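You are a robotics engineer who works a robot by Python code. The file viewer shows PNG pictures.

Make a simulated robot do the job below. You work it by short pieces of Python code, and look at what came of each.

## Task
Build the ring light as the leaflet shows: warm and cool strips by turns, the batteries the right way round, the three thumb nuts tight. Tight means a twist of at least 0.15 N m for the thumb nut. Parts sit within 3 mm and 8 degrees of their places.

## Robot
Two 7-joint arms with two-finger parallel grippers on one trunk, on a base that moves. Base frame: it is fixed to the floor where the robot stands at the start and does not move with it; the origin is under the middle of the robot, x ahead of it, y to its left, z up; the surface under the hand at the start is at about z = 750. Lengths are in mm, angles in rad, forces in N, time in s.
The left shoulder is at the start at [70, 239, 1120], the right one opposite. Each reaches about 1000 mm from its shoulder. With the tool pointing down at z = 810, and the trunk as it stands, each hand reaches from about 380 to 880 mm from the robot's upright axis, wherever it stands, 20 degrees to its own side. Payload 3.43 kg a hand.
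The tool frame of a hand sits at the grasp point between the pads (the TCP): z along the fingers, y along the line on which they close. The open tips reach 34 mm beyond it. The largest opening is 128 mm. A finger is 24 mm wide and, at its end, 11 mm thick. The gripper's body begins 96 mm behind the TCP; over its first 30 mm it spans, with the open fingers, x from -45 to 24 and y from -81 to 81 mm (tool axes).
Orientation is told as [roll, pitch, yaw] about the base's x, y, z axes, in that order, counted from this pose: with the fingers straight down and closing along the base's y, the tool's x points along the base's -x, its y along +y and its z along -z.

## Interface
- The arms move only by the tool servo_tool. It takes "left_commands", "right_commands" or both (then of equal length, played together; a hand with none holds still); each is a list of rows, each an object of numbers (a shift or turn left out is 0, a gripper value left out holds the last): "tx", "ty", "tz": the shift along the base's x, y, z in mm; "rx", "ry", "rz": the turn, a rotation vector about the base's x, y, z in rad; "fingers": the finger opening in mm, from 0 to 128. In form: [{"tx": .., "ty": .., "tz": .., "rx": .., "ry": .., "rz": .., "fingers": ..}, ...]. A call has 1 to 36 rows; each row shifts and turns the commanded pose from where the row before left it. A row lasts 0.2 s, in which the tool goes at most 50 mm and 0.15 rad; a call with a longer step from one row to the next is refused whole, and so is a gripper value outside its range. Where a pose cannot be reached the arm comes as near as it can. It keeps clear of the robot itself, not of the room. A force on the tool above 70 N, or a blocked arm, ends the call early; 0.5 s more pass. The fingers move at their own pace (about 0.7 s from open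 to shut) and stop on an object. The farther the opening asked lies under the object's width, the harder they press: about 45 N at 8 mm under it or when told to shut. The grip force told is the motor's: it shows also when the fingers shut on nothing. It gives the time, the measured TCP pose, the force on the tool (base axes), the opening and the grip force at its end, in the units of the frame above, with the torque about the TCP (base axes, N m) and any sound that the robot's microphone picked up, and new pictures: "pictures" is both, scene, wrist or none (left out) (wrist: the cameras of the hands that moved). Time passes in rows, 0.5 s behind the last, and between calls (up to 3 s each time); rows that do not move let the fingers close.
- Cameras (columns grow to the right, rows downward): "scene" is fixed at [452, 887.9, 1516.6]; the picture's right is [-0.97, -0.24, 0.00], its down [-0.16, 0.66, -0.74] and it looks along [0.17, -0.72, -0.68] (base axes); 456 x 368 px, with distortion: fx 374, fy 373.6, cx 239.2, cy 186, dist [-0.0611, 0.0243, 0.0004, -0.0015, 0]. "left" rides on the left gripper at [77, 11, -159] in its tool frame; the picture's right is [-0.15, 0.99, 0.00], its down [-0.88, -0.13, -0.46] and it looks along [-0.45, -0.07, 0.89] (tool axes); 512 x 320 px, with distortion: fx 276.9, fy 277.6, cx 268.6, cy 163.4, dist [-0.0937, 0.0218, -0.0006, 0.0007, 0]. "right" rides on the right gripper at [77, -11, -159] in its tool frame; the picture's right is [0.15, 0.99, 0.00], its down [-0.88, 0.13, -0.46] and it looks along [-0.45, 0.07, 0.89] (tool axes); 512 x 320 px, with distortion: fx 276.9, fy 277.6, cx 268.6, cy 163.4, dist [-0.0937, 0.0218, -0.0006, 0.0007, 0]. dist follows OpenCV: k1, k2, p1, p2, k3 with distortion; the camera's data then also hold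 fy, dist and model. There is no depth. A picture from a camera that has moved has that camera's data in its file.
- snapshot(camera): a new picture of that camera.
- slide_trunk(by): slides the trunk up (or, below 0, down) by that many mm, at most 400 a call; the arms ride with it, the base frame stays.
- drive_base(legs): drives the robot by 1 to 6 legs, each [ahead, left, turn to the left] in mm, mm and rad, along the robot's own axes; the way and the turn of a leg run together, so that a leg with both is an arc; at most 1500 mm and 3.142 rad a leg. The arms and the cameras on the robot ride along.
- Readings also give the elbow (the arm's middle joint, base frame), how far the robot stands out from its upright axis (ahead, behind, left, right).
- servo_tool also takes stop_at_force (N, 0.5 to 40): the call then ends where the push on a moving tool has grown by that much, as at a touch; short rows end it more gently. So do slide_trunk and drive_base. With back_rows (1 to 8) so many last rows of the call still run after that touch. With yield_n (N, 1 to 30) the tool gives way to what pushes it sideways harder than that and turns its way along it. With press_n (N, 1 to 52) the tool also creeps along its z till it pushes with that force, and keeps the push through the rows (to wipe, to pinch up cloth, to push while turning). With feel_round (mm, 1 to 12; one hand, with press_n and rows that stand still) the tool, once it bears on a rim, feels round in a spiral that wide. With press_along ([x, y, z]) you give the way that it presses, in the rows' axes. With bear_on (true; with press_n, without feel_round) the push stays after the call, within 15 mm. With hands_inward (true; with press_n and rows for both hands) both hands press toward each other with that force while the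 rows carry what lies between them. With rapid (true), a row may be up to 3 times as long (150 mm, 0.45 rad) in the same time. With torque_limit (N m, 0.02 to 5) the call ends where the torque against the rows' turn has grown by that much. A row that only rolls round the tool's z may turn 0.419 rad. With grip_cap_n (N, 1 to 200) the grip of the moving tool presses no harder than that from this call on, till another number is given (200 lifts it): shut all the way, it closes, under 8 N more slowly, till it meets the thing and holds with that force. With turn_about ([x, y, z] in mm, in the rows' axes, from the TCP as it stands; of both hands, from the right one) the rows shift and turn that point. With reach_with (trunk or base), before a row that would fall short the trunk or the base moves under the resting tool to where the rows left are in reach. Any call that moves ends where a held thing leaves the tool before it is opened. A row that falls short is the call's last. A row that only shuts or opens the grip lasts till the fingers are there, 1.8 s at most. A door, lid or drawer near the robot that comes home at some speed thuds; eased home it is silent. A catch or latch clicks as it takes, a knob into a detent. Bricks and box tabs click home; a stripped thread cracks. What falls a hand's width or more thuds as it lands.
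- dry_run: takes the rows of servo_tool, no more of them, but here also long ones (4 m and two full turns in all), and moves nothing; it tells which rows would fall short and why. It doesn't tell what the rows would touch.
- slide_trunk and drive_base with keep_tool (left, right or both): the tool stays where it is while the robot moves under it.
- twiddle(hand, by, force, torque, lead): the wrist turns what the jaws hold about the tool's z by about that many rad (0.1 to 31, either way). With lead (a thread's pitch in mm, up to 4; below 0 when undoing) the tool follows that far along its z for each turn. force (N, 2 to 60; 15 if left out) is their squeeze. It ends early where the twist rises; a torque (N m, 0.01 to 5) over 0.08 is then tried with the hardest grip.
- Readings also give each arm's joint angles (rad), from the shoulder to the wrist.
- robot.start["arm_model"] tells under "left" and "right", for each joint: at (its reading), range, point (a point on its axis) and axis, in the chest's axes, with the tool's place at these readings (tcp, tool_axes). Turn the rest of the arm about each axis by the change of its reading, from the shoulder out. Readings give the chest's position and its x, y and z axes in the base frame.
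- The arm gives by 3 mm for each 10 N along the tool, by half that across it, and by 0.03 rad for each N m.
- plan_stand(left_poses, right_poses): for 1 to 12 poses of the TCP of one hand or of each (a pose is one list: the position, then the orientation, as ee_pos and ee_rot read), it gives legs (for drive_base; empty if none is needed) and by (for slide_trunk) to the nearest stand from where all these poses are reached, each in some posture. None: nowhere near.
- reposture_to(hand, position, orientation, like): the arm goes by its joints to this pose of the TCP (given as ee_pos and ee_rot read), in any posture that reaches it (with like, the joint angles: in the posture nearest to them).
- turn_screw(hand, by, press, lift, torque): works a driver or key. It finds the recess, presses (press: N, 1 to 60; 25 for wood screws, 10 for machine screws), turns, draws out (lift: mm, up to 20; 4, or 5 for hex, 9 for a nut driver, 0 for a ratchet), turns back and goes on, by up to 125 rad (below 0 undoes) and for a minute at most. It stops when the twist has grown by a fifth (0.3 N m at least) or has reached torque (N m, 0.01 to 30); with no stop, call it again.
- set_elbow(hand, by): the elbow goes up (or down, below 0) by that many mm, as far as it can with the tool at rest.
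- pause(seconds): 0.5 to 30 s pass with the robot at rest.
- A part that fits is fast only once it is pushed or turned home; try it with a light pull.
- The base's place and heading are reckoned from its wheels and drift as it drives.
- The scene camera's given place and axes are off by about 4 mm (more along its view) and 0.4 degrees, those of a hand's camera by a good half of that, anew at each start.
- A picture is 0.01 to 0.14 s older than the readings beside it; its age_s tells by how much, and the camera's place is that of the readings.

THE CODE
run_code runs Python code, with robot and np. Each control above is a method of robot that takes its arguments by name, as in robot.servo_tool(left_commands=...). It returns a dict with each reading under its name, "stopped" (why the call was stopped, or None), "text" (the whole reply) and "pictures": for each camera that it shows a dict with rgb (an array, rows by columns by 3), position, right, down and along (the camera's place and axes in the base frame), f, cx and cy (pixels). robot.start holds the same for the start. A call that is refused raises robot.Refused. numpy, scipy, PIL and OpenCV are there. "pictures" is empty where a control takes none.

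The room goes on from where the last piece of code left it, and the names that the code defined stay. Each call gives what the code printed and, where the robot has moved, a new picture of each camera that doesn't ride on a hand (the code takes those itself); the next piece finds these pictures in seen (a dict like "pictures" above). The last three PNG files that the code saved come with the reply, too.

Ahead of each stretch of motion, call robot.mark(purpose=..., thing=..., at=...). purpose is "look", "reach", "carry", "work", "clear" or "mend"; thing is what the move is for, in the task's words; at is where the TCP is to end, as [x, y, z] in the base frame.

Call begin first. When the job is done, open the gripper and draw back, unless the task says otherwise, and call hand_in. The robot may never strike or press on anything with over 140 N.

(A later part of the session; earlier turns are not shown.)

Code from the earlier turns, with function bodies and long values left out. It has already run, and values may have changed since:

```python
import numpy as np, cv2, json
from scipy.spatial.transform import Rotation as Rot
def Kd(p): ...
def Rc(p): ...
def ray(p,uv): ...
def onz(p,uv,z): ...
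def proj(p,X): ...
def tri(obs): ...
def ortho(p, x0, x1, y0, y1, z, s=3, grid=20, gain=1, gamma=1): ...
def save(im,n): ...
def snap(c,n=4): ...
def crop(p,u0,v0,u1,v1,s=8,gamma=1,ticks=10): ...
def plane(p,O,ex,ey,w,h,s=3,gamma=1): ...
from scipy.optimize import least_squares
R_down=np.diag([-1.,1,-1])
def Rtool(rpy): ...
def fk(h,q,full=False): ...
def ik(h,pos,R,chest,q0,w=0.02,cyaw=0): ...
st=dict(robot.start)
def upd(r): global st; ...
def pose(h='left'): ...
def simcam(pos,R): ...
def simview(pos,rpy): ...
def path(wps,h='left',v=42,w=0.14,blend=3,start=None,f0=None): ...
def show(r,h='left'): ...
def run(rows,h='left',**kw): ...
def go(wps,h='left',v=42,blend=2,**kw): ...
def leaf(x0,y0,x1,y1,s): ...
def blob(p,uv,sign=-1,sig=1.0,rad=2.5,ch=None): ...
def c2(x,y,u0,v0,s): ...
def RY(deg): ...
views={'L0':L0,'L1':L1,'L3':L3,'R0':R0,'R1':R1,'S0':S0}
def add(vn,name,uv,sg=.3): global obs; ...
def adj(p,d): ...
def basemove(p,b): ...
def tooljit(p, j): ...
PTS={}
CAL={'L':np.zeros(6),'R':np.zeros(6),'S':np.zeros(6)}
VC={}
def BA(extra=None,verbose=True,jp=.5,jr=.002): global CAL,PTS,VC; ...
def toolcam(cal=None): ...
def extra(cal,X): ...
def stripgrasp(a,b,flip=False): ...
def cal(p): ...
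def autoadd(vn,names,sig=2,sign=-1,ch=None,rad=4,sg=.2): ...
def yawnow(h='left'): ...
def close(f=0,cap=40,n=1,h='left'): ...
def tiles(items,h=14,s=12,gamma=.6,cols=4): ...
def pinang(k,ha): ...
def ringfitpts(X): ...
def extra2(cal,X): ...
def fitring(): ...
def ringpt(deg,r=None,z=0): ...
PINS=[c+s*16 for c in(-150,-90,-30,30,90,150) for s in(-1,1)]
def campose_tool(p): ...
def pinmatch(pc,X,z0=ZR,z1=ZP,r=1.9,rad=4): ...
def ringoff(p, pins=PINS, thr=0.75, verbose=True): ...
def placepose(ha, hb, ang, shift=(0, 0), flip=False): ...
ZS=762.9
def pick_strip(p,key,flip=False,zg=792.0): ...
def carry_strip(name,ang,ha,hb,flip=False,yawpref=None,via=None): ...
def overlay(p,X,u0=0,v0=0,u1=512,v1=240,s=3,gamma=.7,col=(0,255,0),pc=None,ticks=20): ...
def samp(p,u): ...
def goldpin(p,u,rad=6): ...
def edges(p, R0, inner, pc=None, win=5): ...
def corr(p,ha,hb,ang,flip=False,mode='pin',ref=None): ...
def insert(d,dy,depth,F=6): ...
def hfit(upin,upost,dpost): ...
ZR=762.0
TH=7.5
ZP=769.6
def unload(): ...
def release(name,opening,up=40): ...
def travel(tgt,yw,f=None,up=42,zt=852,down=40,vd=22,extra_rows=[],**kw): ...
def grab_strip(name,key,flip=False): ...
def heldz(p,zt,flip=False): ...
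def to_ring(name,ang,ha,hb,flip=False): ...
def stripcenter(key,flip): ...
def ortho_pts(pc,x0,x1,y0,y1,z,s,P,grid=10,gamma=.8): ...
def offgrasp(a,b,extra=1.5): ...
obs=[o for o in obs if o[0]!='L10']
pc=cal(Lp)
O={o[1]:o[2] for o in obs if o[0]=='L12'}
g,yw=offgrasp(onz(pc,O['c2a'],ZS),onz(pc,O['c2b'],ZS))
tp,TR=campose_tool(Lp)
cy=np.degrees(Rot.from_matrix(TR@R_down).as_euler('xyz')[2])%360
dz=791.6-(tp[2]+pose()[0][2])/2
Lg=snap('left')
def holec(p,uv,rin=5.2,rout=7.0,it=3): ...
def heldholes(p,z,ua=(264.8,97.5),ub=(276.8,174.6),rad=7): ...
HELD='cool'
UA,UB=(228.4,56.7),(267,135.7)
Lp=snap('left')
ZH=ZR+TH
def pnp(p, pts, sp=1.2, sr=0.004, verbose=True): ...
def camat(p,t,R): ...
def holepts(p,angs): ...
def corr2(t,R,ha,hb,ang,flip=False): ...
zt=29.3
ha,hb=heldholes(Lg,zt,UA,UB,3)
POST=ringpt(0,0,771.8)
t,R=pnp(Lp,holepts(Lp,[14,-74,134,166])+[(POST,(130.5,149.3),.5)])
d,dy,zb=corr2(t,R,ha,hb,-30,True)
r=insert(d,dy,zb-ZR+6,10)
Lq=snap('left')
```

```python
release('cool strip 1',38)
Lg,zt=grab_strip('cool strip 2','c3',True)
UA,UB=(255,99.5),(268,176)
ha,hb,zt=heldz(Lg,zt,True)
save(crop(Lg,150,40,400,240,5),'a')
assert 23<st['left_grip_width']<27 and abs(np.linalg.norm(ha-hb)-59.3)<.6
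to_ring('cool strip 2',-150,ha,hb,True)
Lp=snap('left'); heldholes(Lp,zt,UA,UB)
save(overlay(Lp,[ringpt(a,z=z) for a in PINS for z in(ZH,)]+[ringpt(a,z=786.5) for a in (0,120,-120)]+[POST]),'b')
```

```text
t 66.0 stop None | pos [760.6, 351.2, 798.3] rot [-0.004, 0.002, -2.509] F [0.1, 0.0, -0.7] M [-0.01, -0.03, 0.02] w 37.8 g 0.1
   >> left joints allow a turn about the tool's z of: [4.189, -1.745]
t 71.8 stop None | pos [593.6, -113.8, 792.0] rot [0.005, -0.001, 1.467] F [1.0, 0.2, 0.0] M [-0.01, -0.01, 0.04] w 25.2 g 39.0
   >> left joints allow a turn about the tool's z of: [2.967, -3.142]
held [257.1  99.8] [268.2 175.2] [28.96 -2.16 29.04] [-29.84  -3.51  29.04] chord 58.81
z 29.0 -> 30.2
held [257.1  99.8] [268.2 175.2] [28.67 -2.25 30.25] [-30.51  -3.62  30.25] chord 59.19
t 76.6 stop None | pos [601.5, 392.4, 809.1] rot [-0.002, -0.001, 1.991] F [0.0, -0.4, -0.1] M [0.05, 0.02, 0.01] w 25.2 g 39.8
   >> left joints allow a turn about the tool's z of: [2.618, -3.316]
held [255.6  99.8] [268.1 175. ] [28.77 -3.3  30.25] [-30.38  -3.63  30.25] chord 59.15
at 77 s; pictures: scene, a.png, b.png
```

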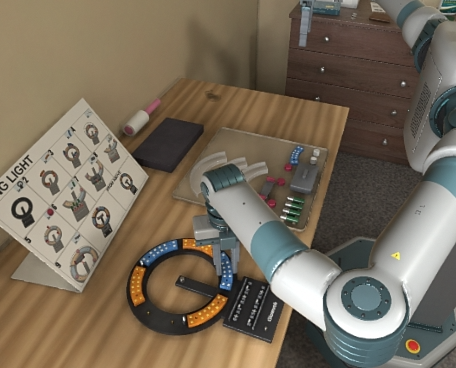

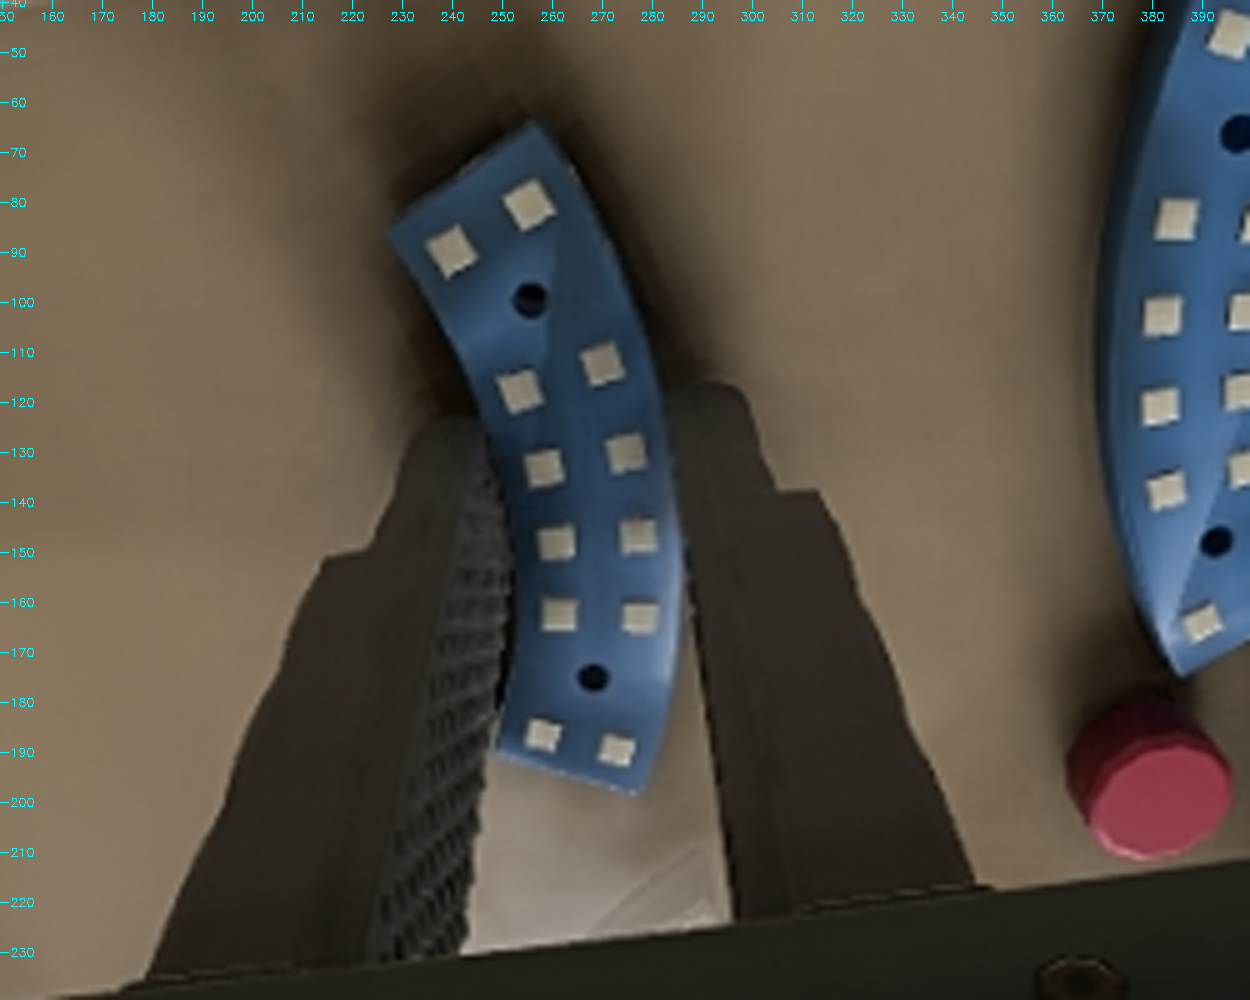

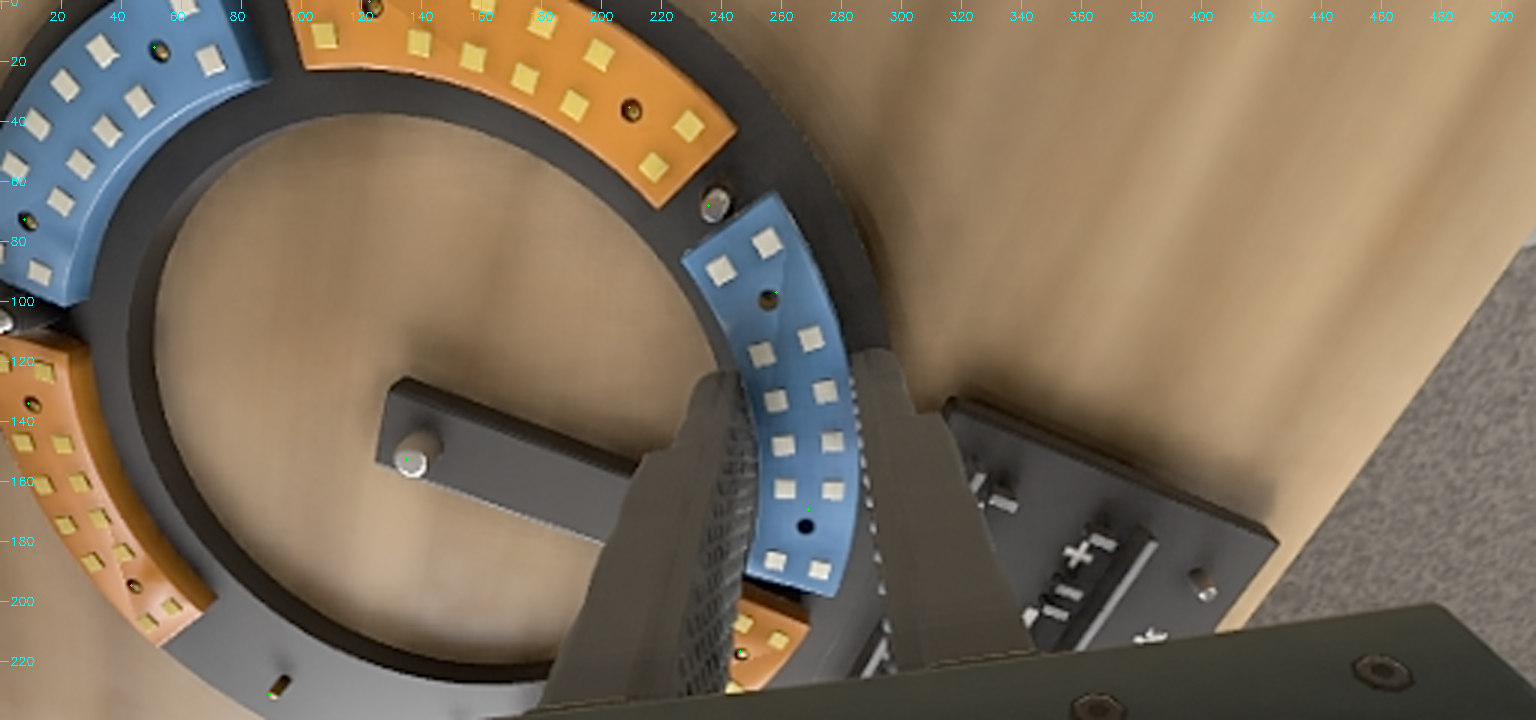

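```python
zt=29.8; ha,hb=heldholes(Lp,zt,UA,UB)
t,R=pnp(Lp,holepts(Lp,[-106,-46,-14,14,46,166])); Lc2=camat(Lp,t,R)
d,dy,zb=corr2(t,R,ha,hb,-150,True)
r=insert(d,dy,zb-ZR+7,10)
Lq=snap('left')
save(crop(Lq,150,0,450,240,5,.7),'a')
```

```text
held [255.6  99.8] [268.1 175. ] [28.88 -3.27 29.8 ] [-30.13  -3.59  29.8 ] chord 59.01
pnp [-2.13 -2.61  2.36] [-0.0055 -0.0053  0.0083] res [[-2.5, 1.9], [-0.2, 0.5], [0.4, -0.4], [-0.6, -0.9], [-1.6, -1.3], [5.7, -0.4]]
correction [0.76 3.36] yaw -1.33 bottom z 775.4
t 78.1 stop stopped in row 5 (left hand): the force on the tool changed by as much as was asked; the commanded pose now lies on the row's line, as far along as the tool got | pos [603.6, 395.9, 808.6] rot [-0.001, -0.002, 1.971] F [0.9, 0.3, 2.9] M [0.02, 0.0, -0.02] w 25.2 g 39.3
   >> left joints allow a turn about the tool's z of: [2.618, -3.316]
   >> stopped in row 5 (left hand): the force on the tool changed by as much as was asked; the commanded pose now lies on the row's line, as far along as the tool got
at 78 s; pictures: scene, a.png
```

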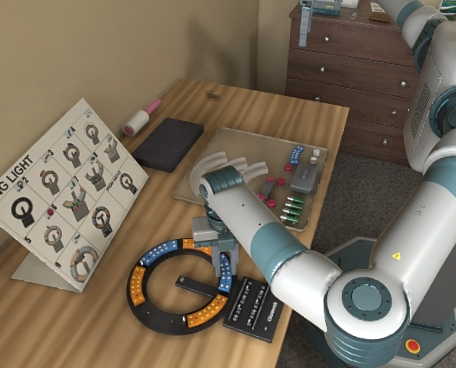

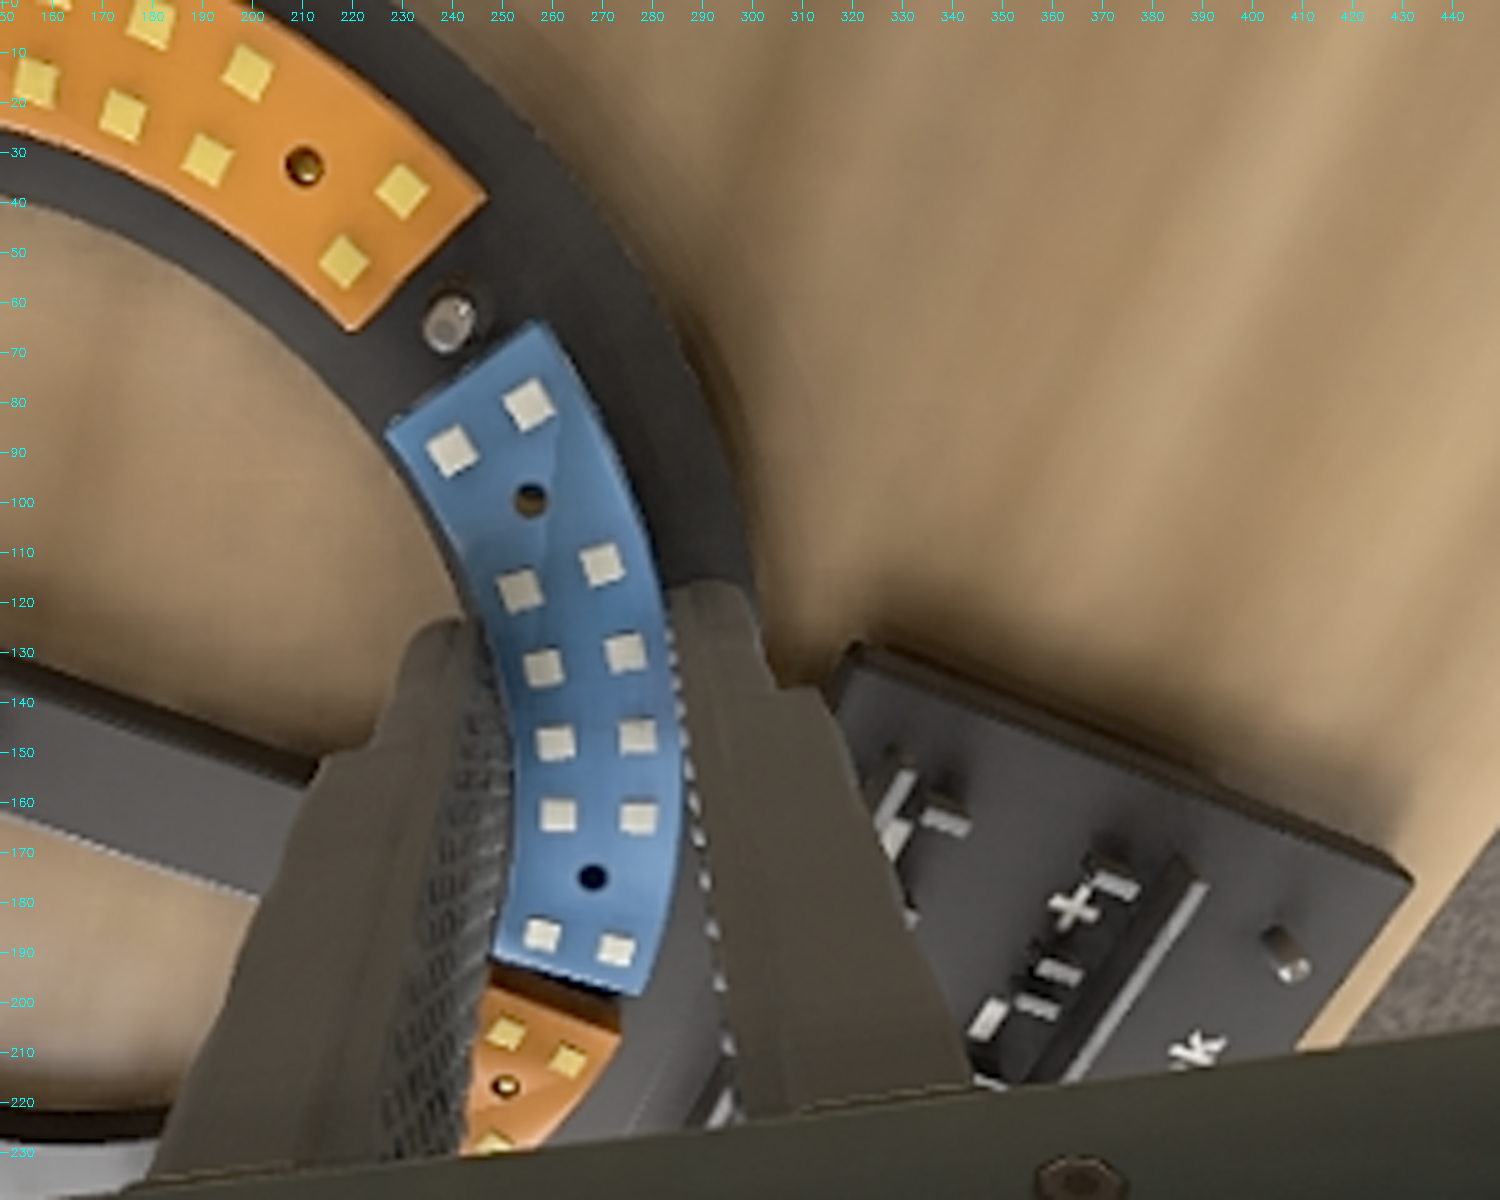

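```python
def pnpr(p,pts,tol=1.1,**kw):
    pts=list(pts)
    while True:
        t,R=pnp(p,pts,verbose=False,**kw); pc=camat(p,t,R); e=np.array([np.linalg.norm(proj(pc,a)-b) for a,b,_ in pts])
        if e.max()<tol or len(pts)<=3: break
        print(' drop',np.round(pts[int(e.argmax())][1],1),e.max().round(1)); pts.pop(int(e.argmax()))
    return pnp(p,pts,**kw)+(e.max(),)
zt=30.3; ha,hb=heldholes(Lq,zt,UA,UB)
pts=holepts(Lq,[-106,-46,-14,14,46,166]); print([u.round(1) for _,u,_ in pts])
t,R,e=pnpr(Lq,pts)
d,dy,zb=corr2(t,R,ha,hb,-150,True)
save(overlay(Lq,[ringpt(a,z=z) for a in PINS for z in(ZH,)]+[ringpt(a,z=786.5) for a in (0,120,-120)]+[POST],pc=camat(Lq,t,R)),'b')
```

```text
held [255.6  99.8] [268.1 175.1] [28.77 -3.27 30.3 ] [-30.43  -3.65  30.3 ] chord 59.2
[array([210.3,  32.8]), array([51. , 16.5]), array([ 8.1, 75. ]), array([ 11.2, 136.7]), array([ 46.3, 197.3]), array([250.4, 217.1])]
pnp [-0.89  0.31 -0.28] [-0.0002 -0.0018  0.0011] res [[0.1, 0.4], [-0.2, -0.3], [0.4, 0.0], [-0.2, 0.2], [-0.1, 0.1], [0.2, -0.4]]
correction [-2.96 -2.26] yaw 0.23 bottom z 770.3
at 78 s; pictures: b.png
```

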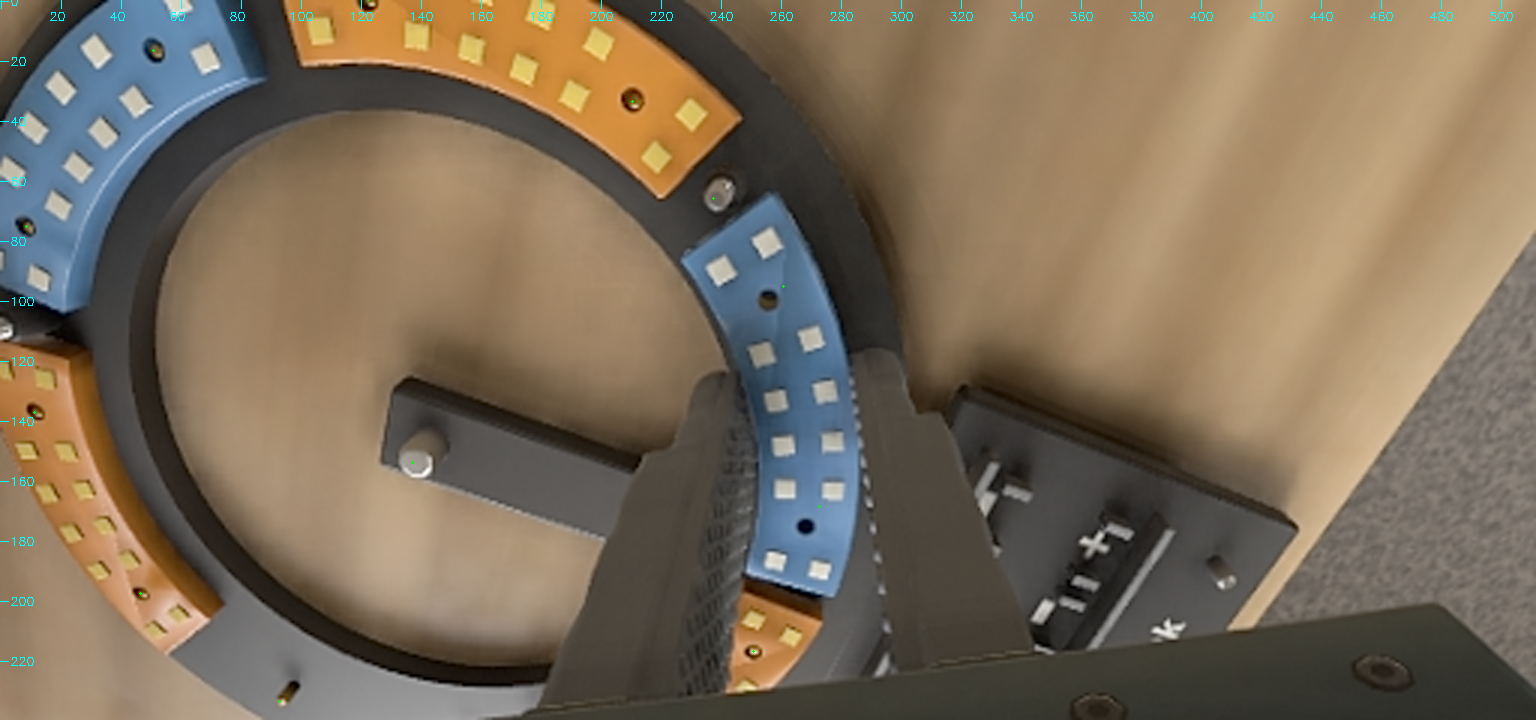

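```python
robot.mark(purpose='mend',thing='cool strip 2',at=[600.6,393.6,800])
r=run([dict(tx=d[0]*.5,ty=d[1]*.5,tz=2.5),dict(tx=d[0]*.5,ty=d[1]*.5,rz=np.radians(dy))]+[dict(tz=-2.5)]*7,stop_at_force=10)
Lq=snap('left')
t,R,e=pnpr(Lq,holepts(Lq,[-106,-46,46])); corr2(t,R,ha,hb,-150,True)
save(crop(Lq,150,0,450,240,5,.7),'a')
```

```text
t 80.5 stop stopped in row 9 (left hand): the force on the tool changed by as much as was asked; the commanded pose now lies on the row's line, as far along as the tool got | pos [598.6, 395.4, 798.8] rot [0.001, -0.002, 1.973] F [0.6, 1.0, 2.6] M [-0.02, 0.0, 0.0] w 25.0 g 38.8
   >> left joints allow a turn about the tool's z of: [2.618, -3.316]
   >> stopped in row 9 (left hand): the force on the tool changed by as much as was asked; the commanded pose now lies on the row's line, as far along as the tool got
pnp [-0.28  0.36  0.36] [ 0.0002 -0.0005 -0.0013] res [[0.0, 0.2], [-0.0, -0.2], [0.0, 0.1]]
correction [ 0.98 -0.76] yaw 0.23 bottom z 762.3
at 81 s; pictures: scene, a.png
```

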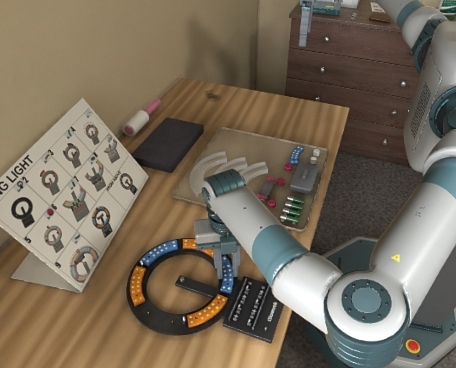

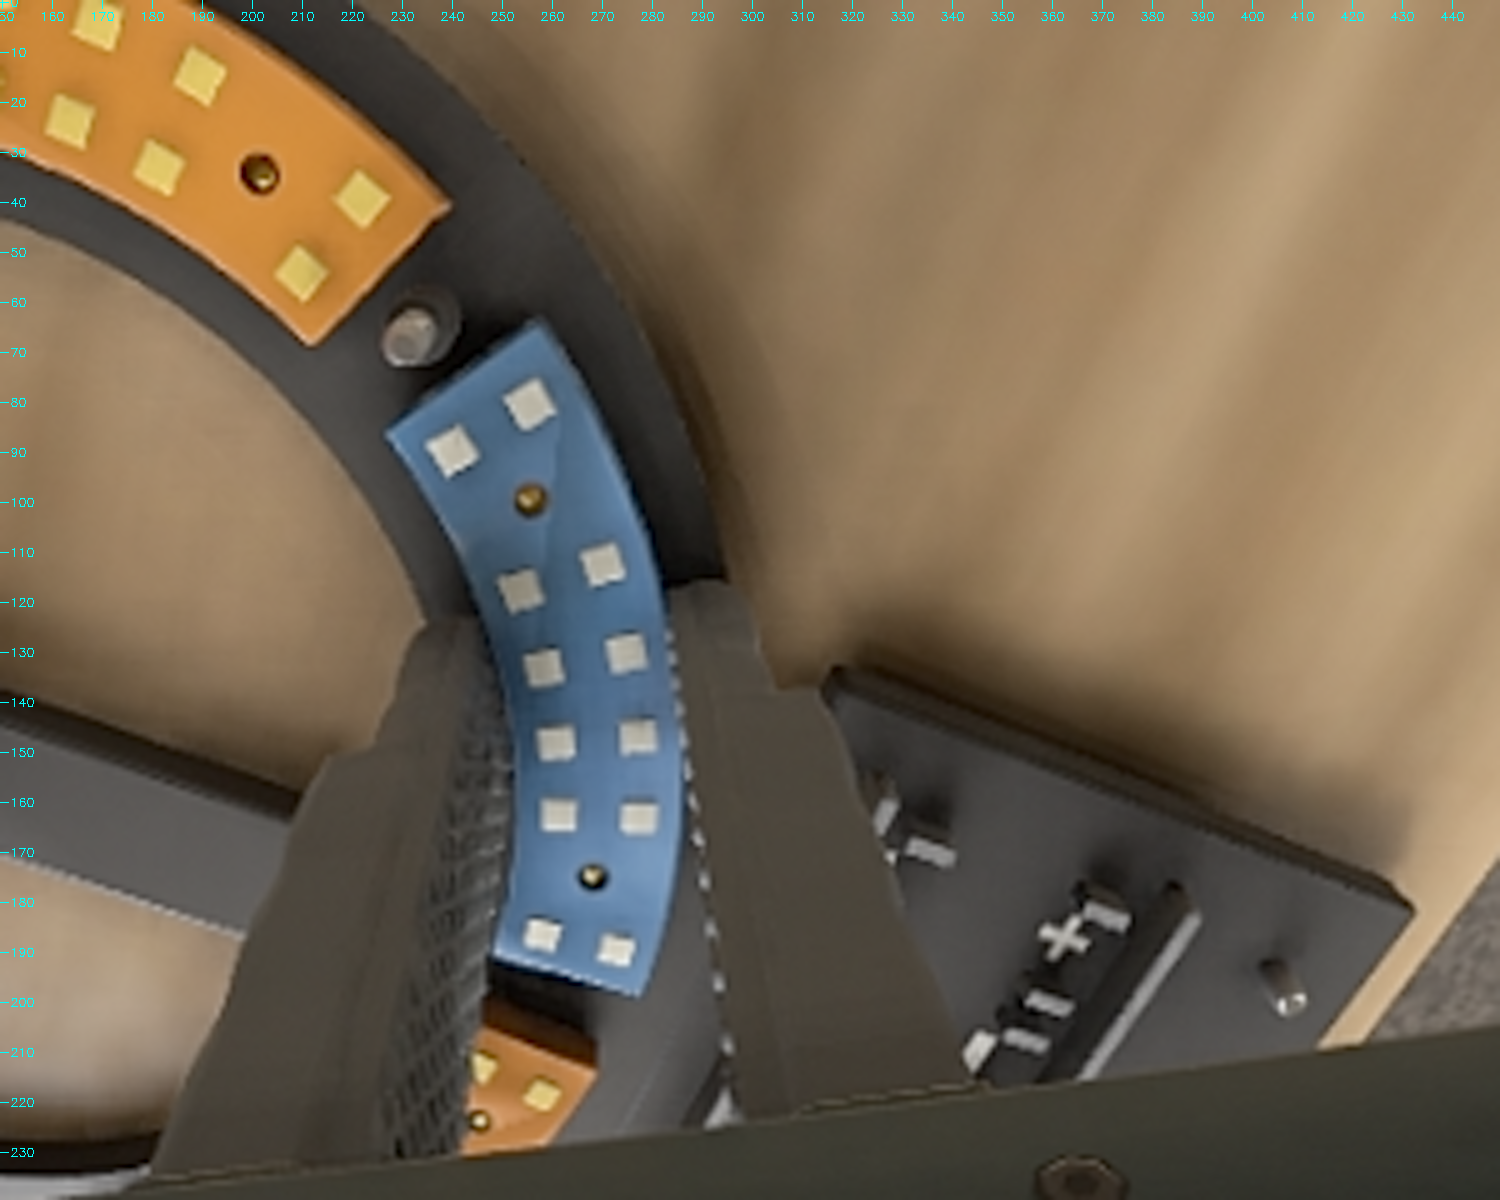

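```python
release('cool strip 2',38)
Lg,zt=grab_strip('cool strip 3','c1')
UA,UB=(264.8,97.5),(276.8,174.6)
ha,hb=heldholes(Lg,zt+.3,UA,UB); zt+=.3
save(crop(Lg,150,40,512,240,4),'a'); Lk=Lg
assert 23<st['left_grip_width']<27 and abs(np.linalg.norm(ha-hb)-59.2)<.8
to_ring('cool strip 3',90,ha,hb)
Lp=snap('left'); ha,hb=heldholes(Lp,zt,UA,UB)
pc=cal(Lp); print([(a,proj(pc,ringpt(a,z=ZH)).round()) for a in PINS])
save(overlay(Lp,[ringpt(a,z=z) for a in PINS for z in(ZH,)]+[ringpt(a,z=786.5) for a in (0,120,-120)]+[POST]),'b')
```

```text
t 81.1 stop None | pos [600.5, 394.6, 799.2] rot [0.001, -0.002, 1.973] F [0.7, -0.2, 0.1] M [-0.01, -0.01, 0.0] w 38.1 g 0.0
   >> left joints allow a turn about the tool's z of: [2.618, -3.316]
t 86.0 stop None | pos [505.9, -113.2, 794.4] rot [0.005, 0.002, 1.458] F [-1.9, 0.0, 0.9] M [-0.02, 0.09, -0.03] w 25.0 g 39.4
   >> left joints allow a turn about the tool's z of: [3.142, -2.967]
held [265.   98.8] [277.9 173.7] [28.24  3.08 31.35] [-30.97   3.92  31.35] chord 59.21
t 90.7 stop None | pos [712.1, 542.1, 809.2] rot [-0.006, 0.001, 3.001] F [-0.3, -0.1, 0.7] M [0.0, 0.0, -0.02] w 25.0 g 39.4
   >> left joints allow a turn about the tool's z of: [3.142, -2.793]
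held [265.   98.9] [277.9 173.7] [28.2   3.1  31.35] [-30.92   3.92  31.35] chord 59.13
[(-166, array([427., 218.])), (-134, array([488., 182.])), (-106, array([530., 130.])), (-74, array([550.,  51.])), (-46, array([529., -17.])), (-14, array([454., -61.])), (14, array([368., -48.])), (46, array([290.,  18.])), (74, array([262.,  94.])), (106, array([275., 167.])), (134, array([312., 208.])), (166, array([371., 226.]))]
at 91 s; pictures: scene, a.png, b.png
```

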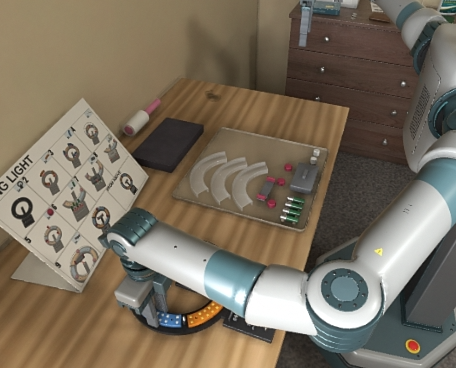

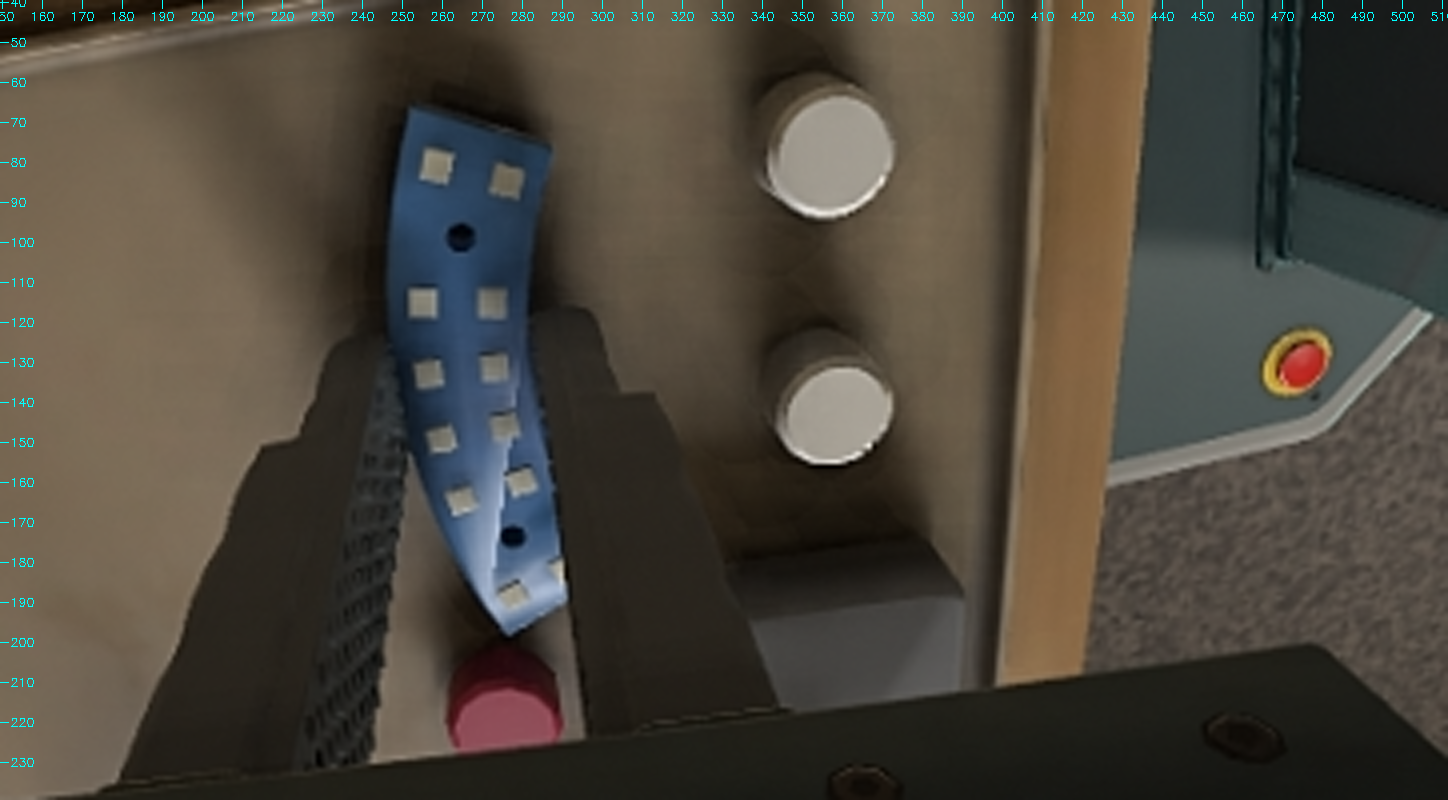

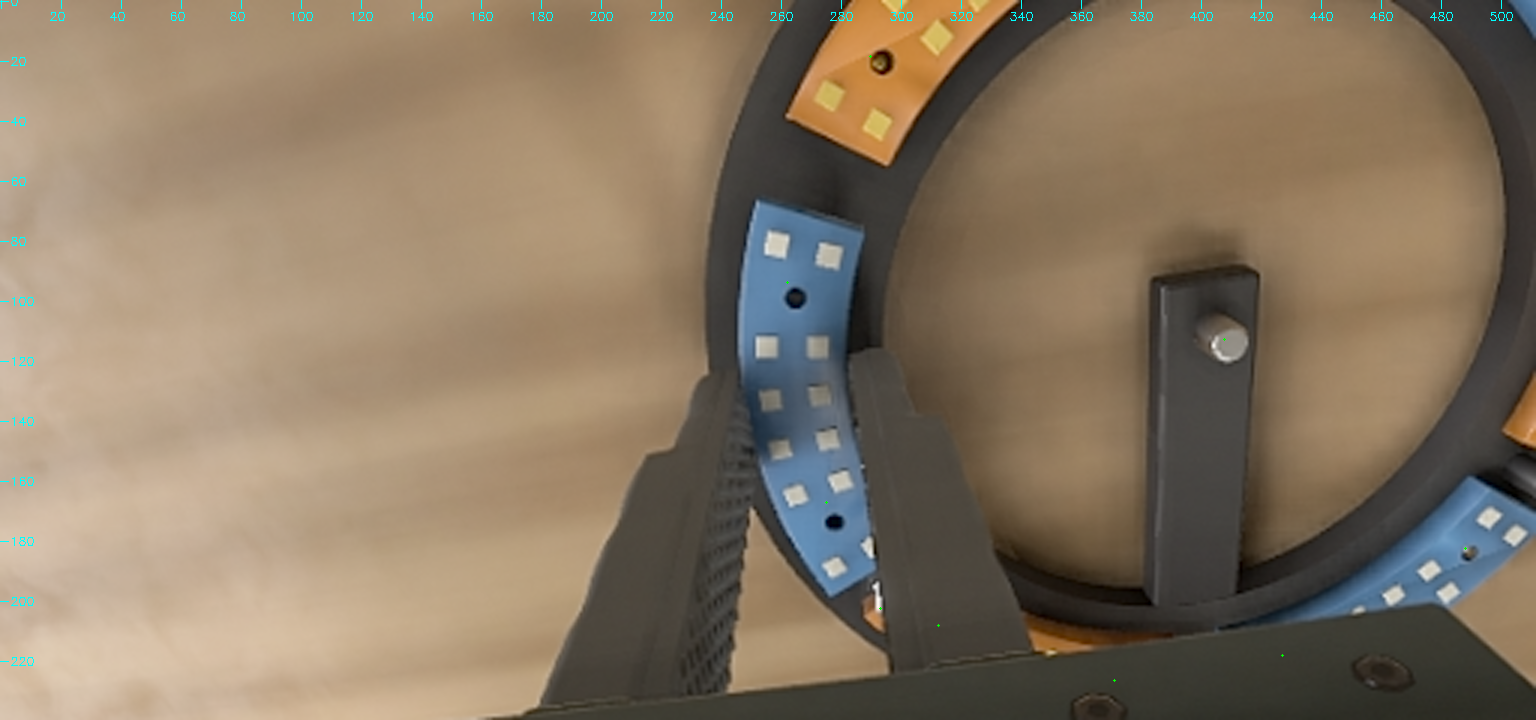

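```python
def holeat(p,a,u,rpx=None):
    X=ringpt(a,z=ZH); rpx=rpx or 2.5*277/np.linalg.norm(X-p['position'])*1.05
    return (X,holec(p,u,rpx+1.7,rpx+3.2),.4)
pts=[holeat(Lp,46,(293.3,20.4)),holeat(Lp,-134,(489.3,183.7)),(POST,(409.9,114.8),.6)]; print([u.round(1) for _,u,_ in pts])
t,R,e=pnpr(Lp,pts)
d,dy,zb=corr2(t,R,ha,hb,90)
save(tiles([(Lp,(293,20)),(Lp,(489,184)),(Lp,(409,114)),(Lp,(291,199))],s=13),'a')
save(np.hstack([crop(Lk,330,50,385,165,9,1.2),crop(views['L12'],95,120,175,212,11,1.2)[:1012].repeat(1,0)[np.clip(np.arange(1035),0,1011)]]),'b')
```

```text
Traceback (most recent call last):
  File "code47", line 5, in <module>
    pts=[holeat(Lp,46,(293.3,20.4)),holeat(Lp,-134,(489.3,183.7)),(POST,(409.9,114.8),.6)]; print([u.round(1) for _,u,_ in pts])
                                                                                                   ^^^^^^^
AttributeError: 'tuple' object has no attribute 'round'. Did you mean: 'count'?
at 91 s; pictures: none, as the robot has not moved
```

```python
print([np.round(u,1) for _,u,_ in pts])
t,R,e=pnpr(Lp,pts)
d,dy,zb=corr2(t,R,ha,hb,90)
save(tiles([(Lp,(293,20)),(Lp,(489,184)),(Lp,(409,114)),(Lp,(291,199))],s=13),'a')
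save(np.hstack([crop(Lk,330,50,385,165,9,1.2),crop(views['L12'],95,110,175,225,9,1.2)]),'b')
```

```text
[array([293.7,  20.2]), array([489.9, 184.8]), array([409.9, 114.8])]
pnp [ 1.41  1.57 -0.35] [ 0.0019 -0.0017  0.0048] res [[-0.2, -0.0], [-0.0, -0.2], [0.4, 0.2]]
correction [0.62 0.03] yaw -0.23 bottom z 770.0
at 91 s; pictures: a.png, b.png
```

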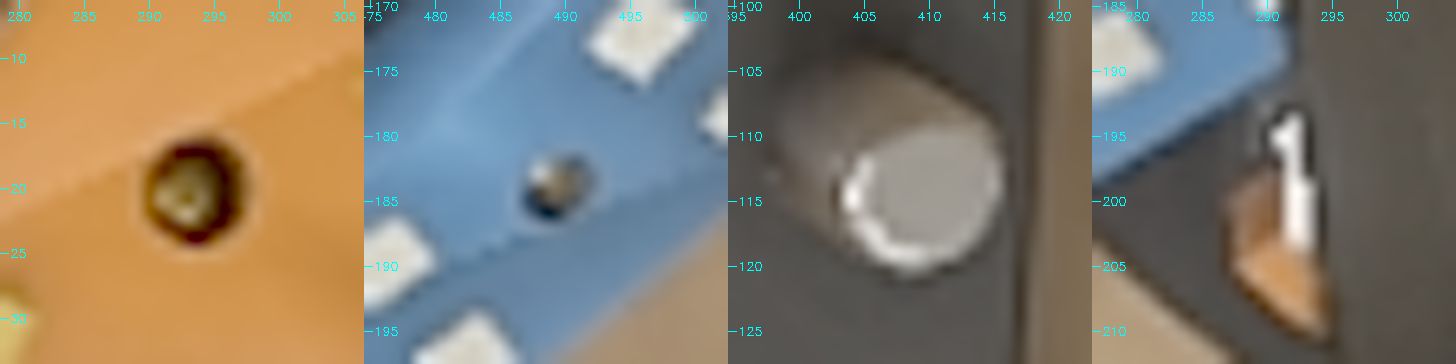

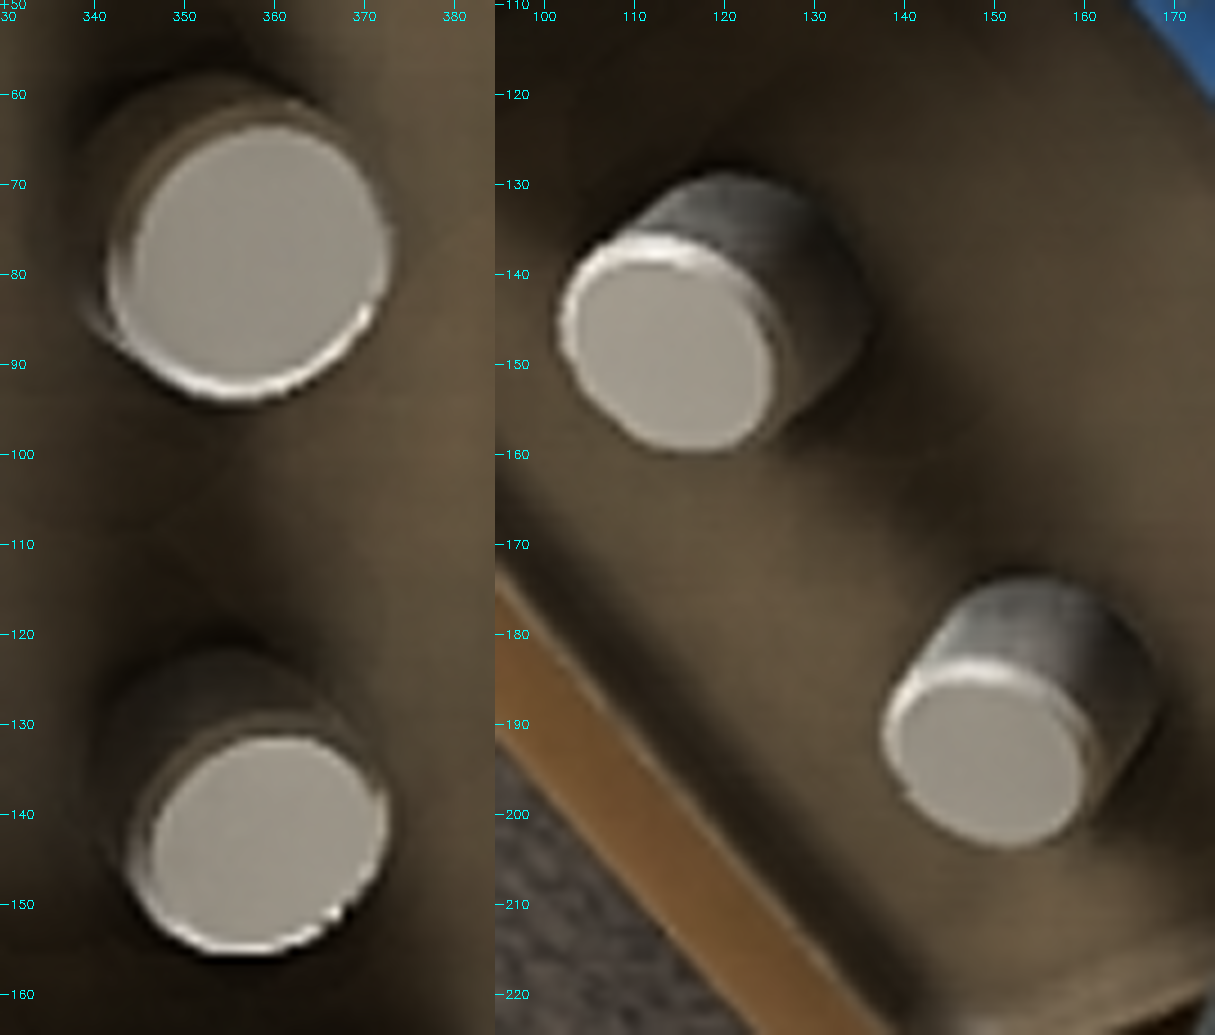

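```python
r=run([dict(tx=d[0],ty=d[1],rz=np.radians(dy))]+[dict(tz=-2.3)]*6,stop_at_force=8)
Lq=snap('left')
save(crop(Lq,150,0,450,240,5,.7),'a')
save(ortho(VC['R1'],560,840,-80,200,772,4.5,20),'b')
save(ortho(VC['L1'],560,840,-80,200,772,4.5,20),'c')
```

```text
t 92.9 stop stopped in row 7 (left hand): the force on the tool changed by as much as was asked; the commanded pose now lies on the row's line, as far along as the tool got | pos [713.0, 543.4, 802.0] rot [-0.001, 0.005, 3.0] F [0.5, 0.0, 3.1] M [-0.04, 0.03, 0.0] w 25.1 g 40.0
   >> left joints allow a turn about the tool's z of: [3.142, -2.793]
   >> stopped in row 7 (left hand): the force on the tool changed by as much as was asked; the commanded pose now lies on the row's line, as far along as the tool got
at 93 s; pictures: scene, a.png, b.png, c.png
```

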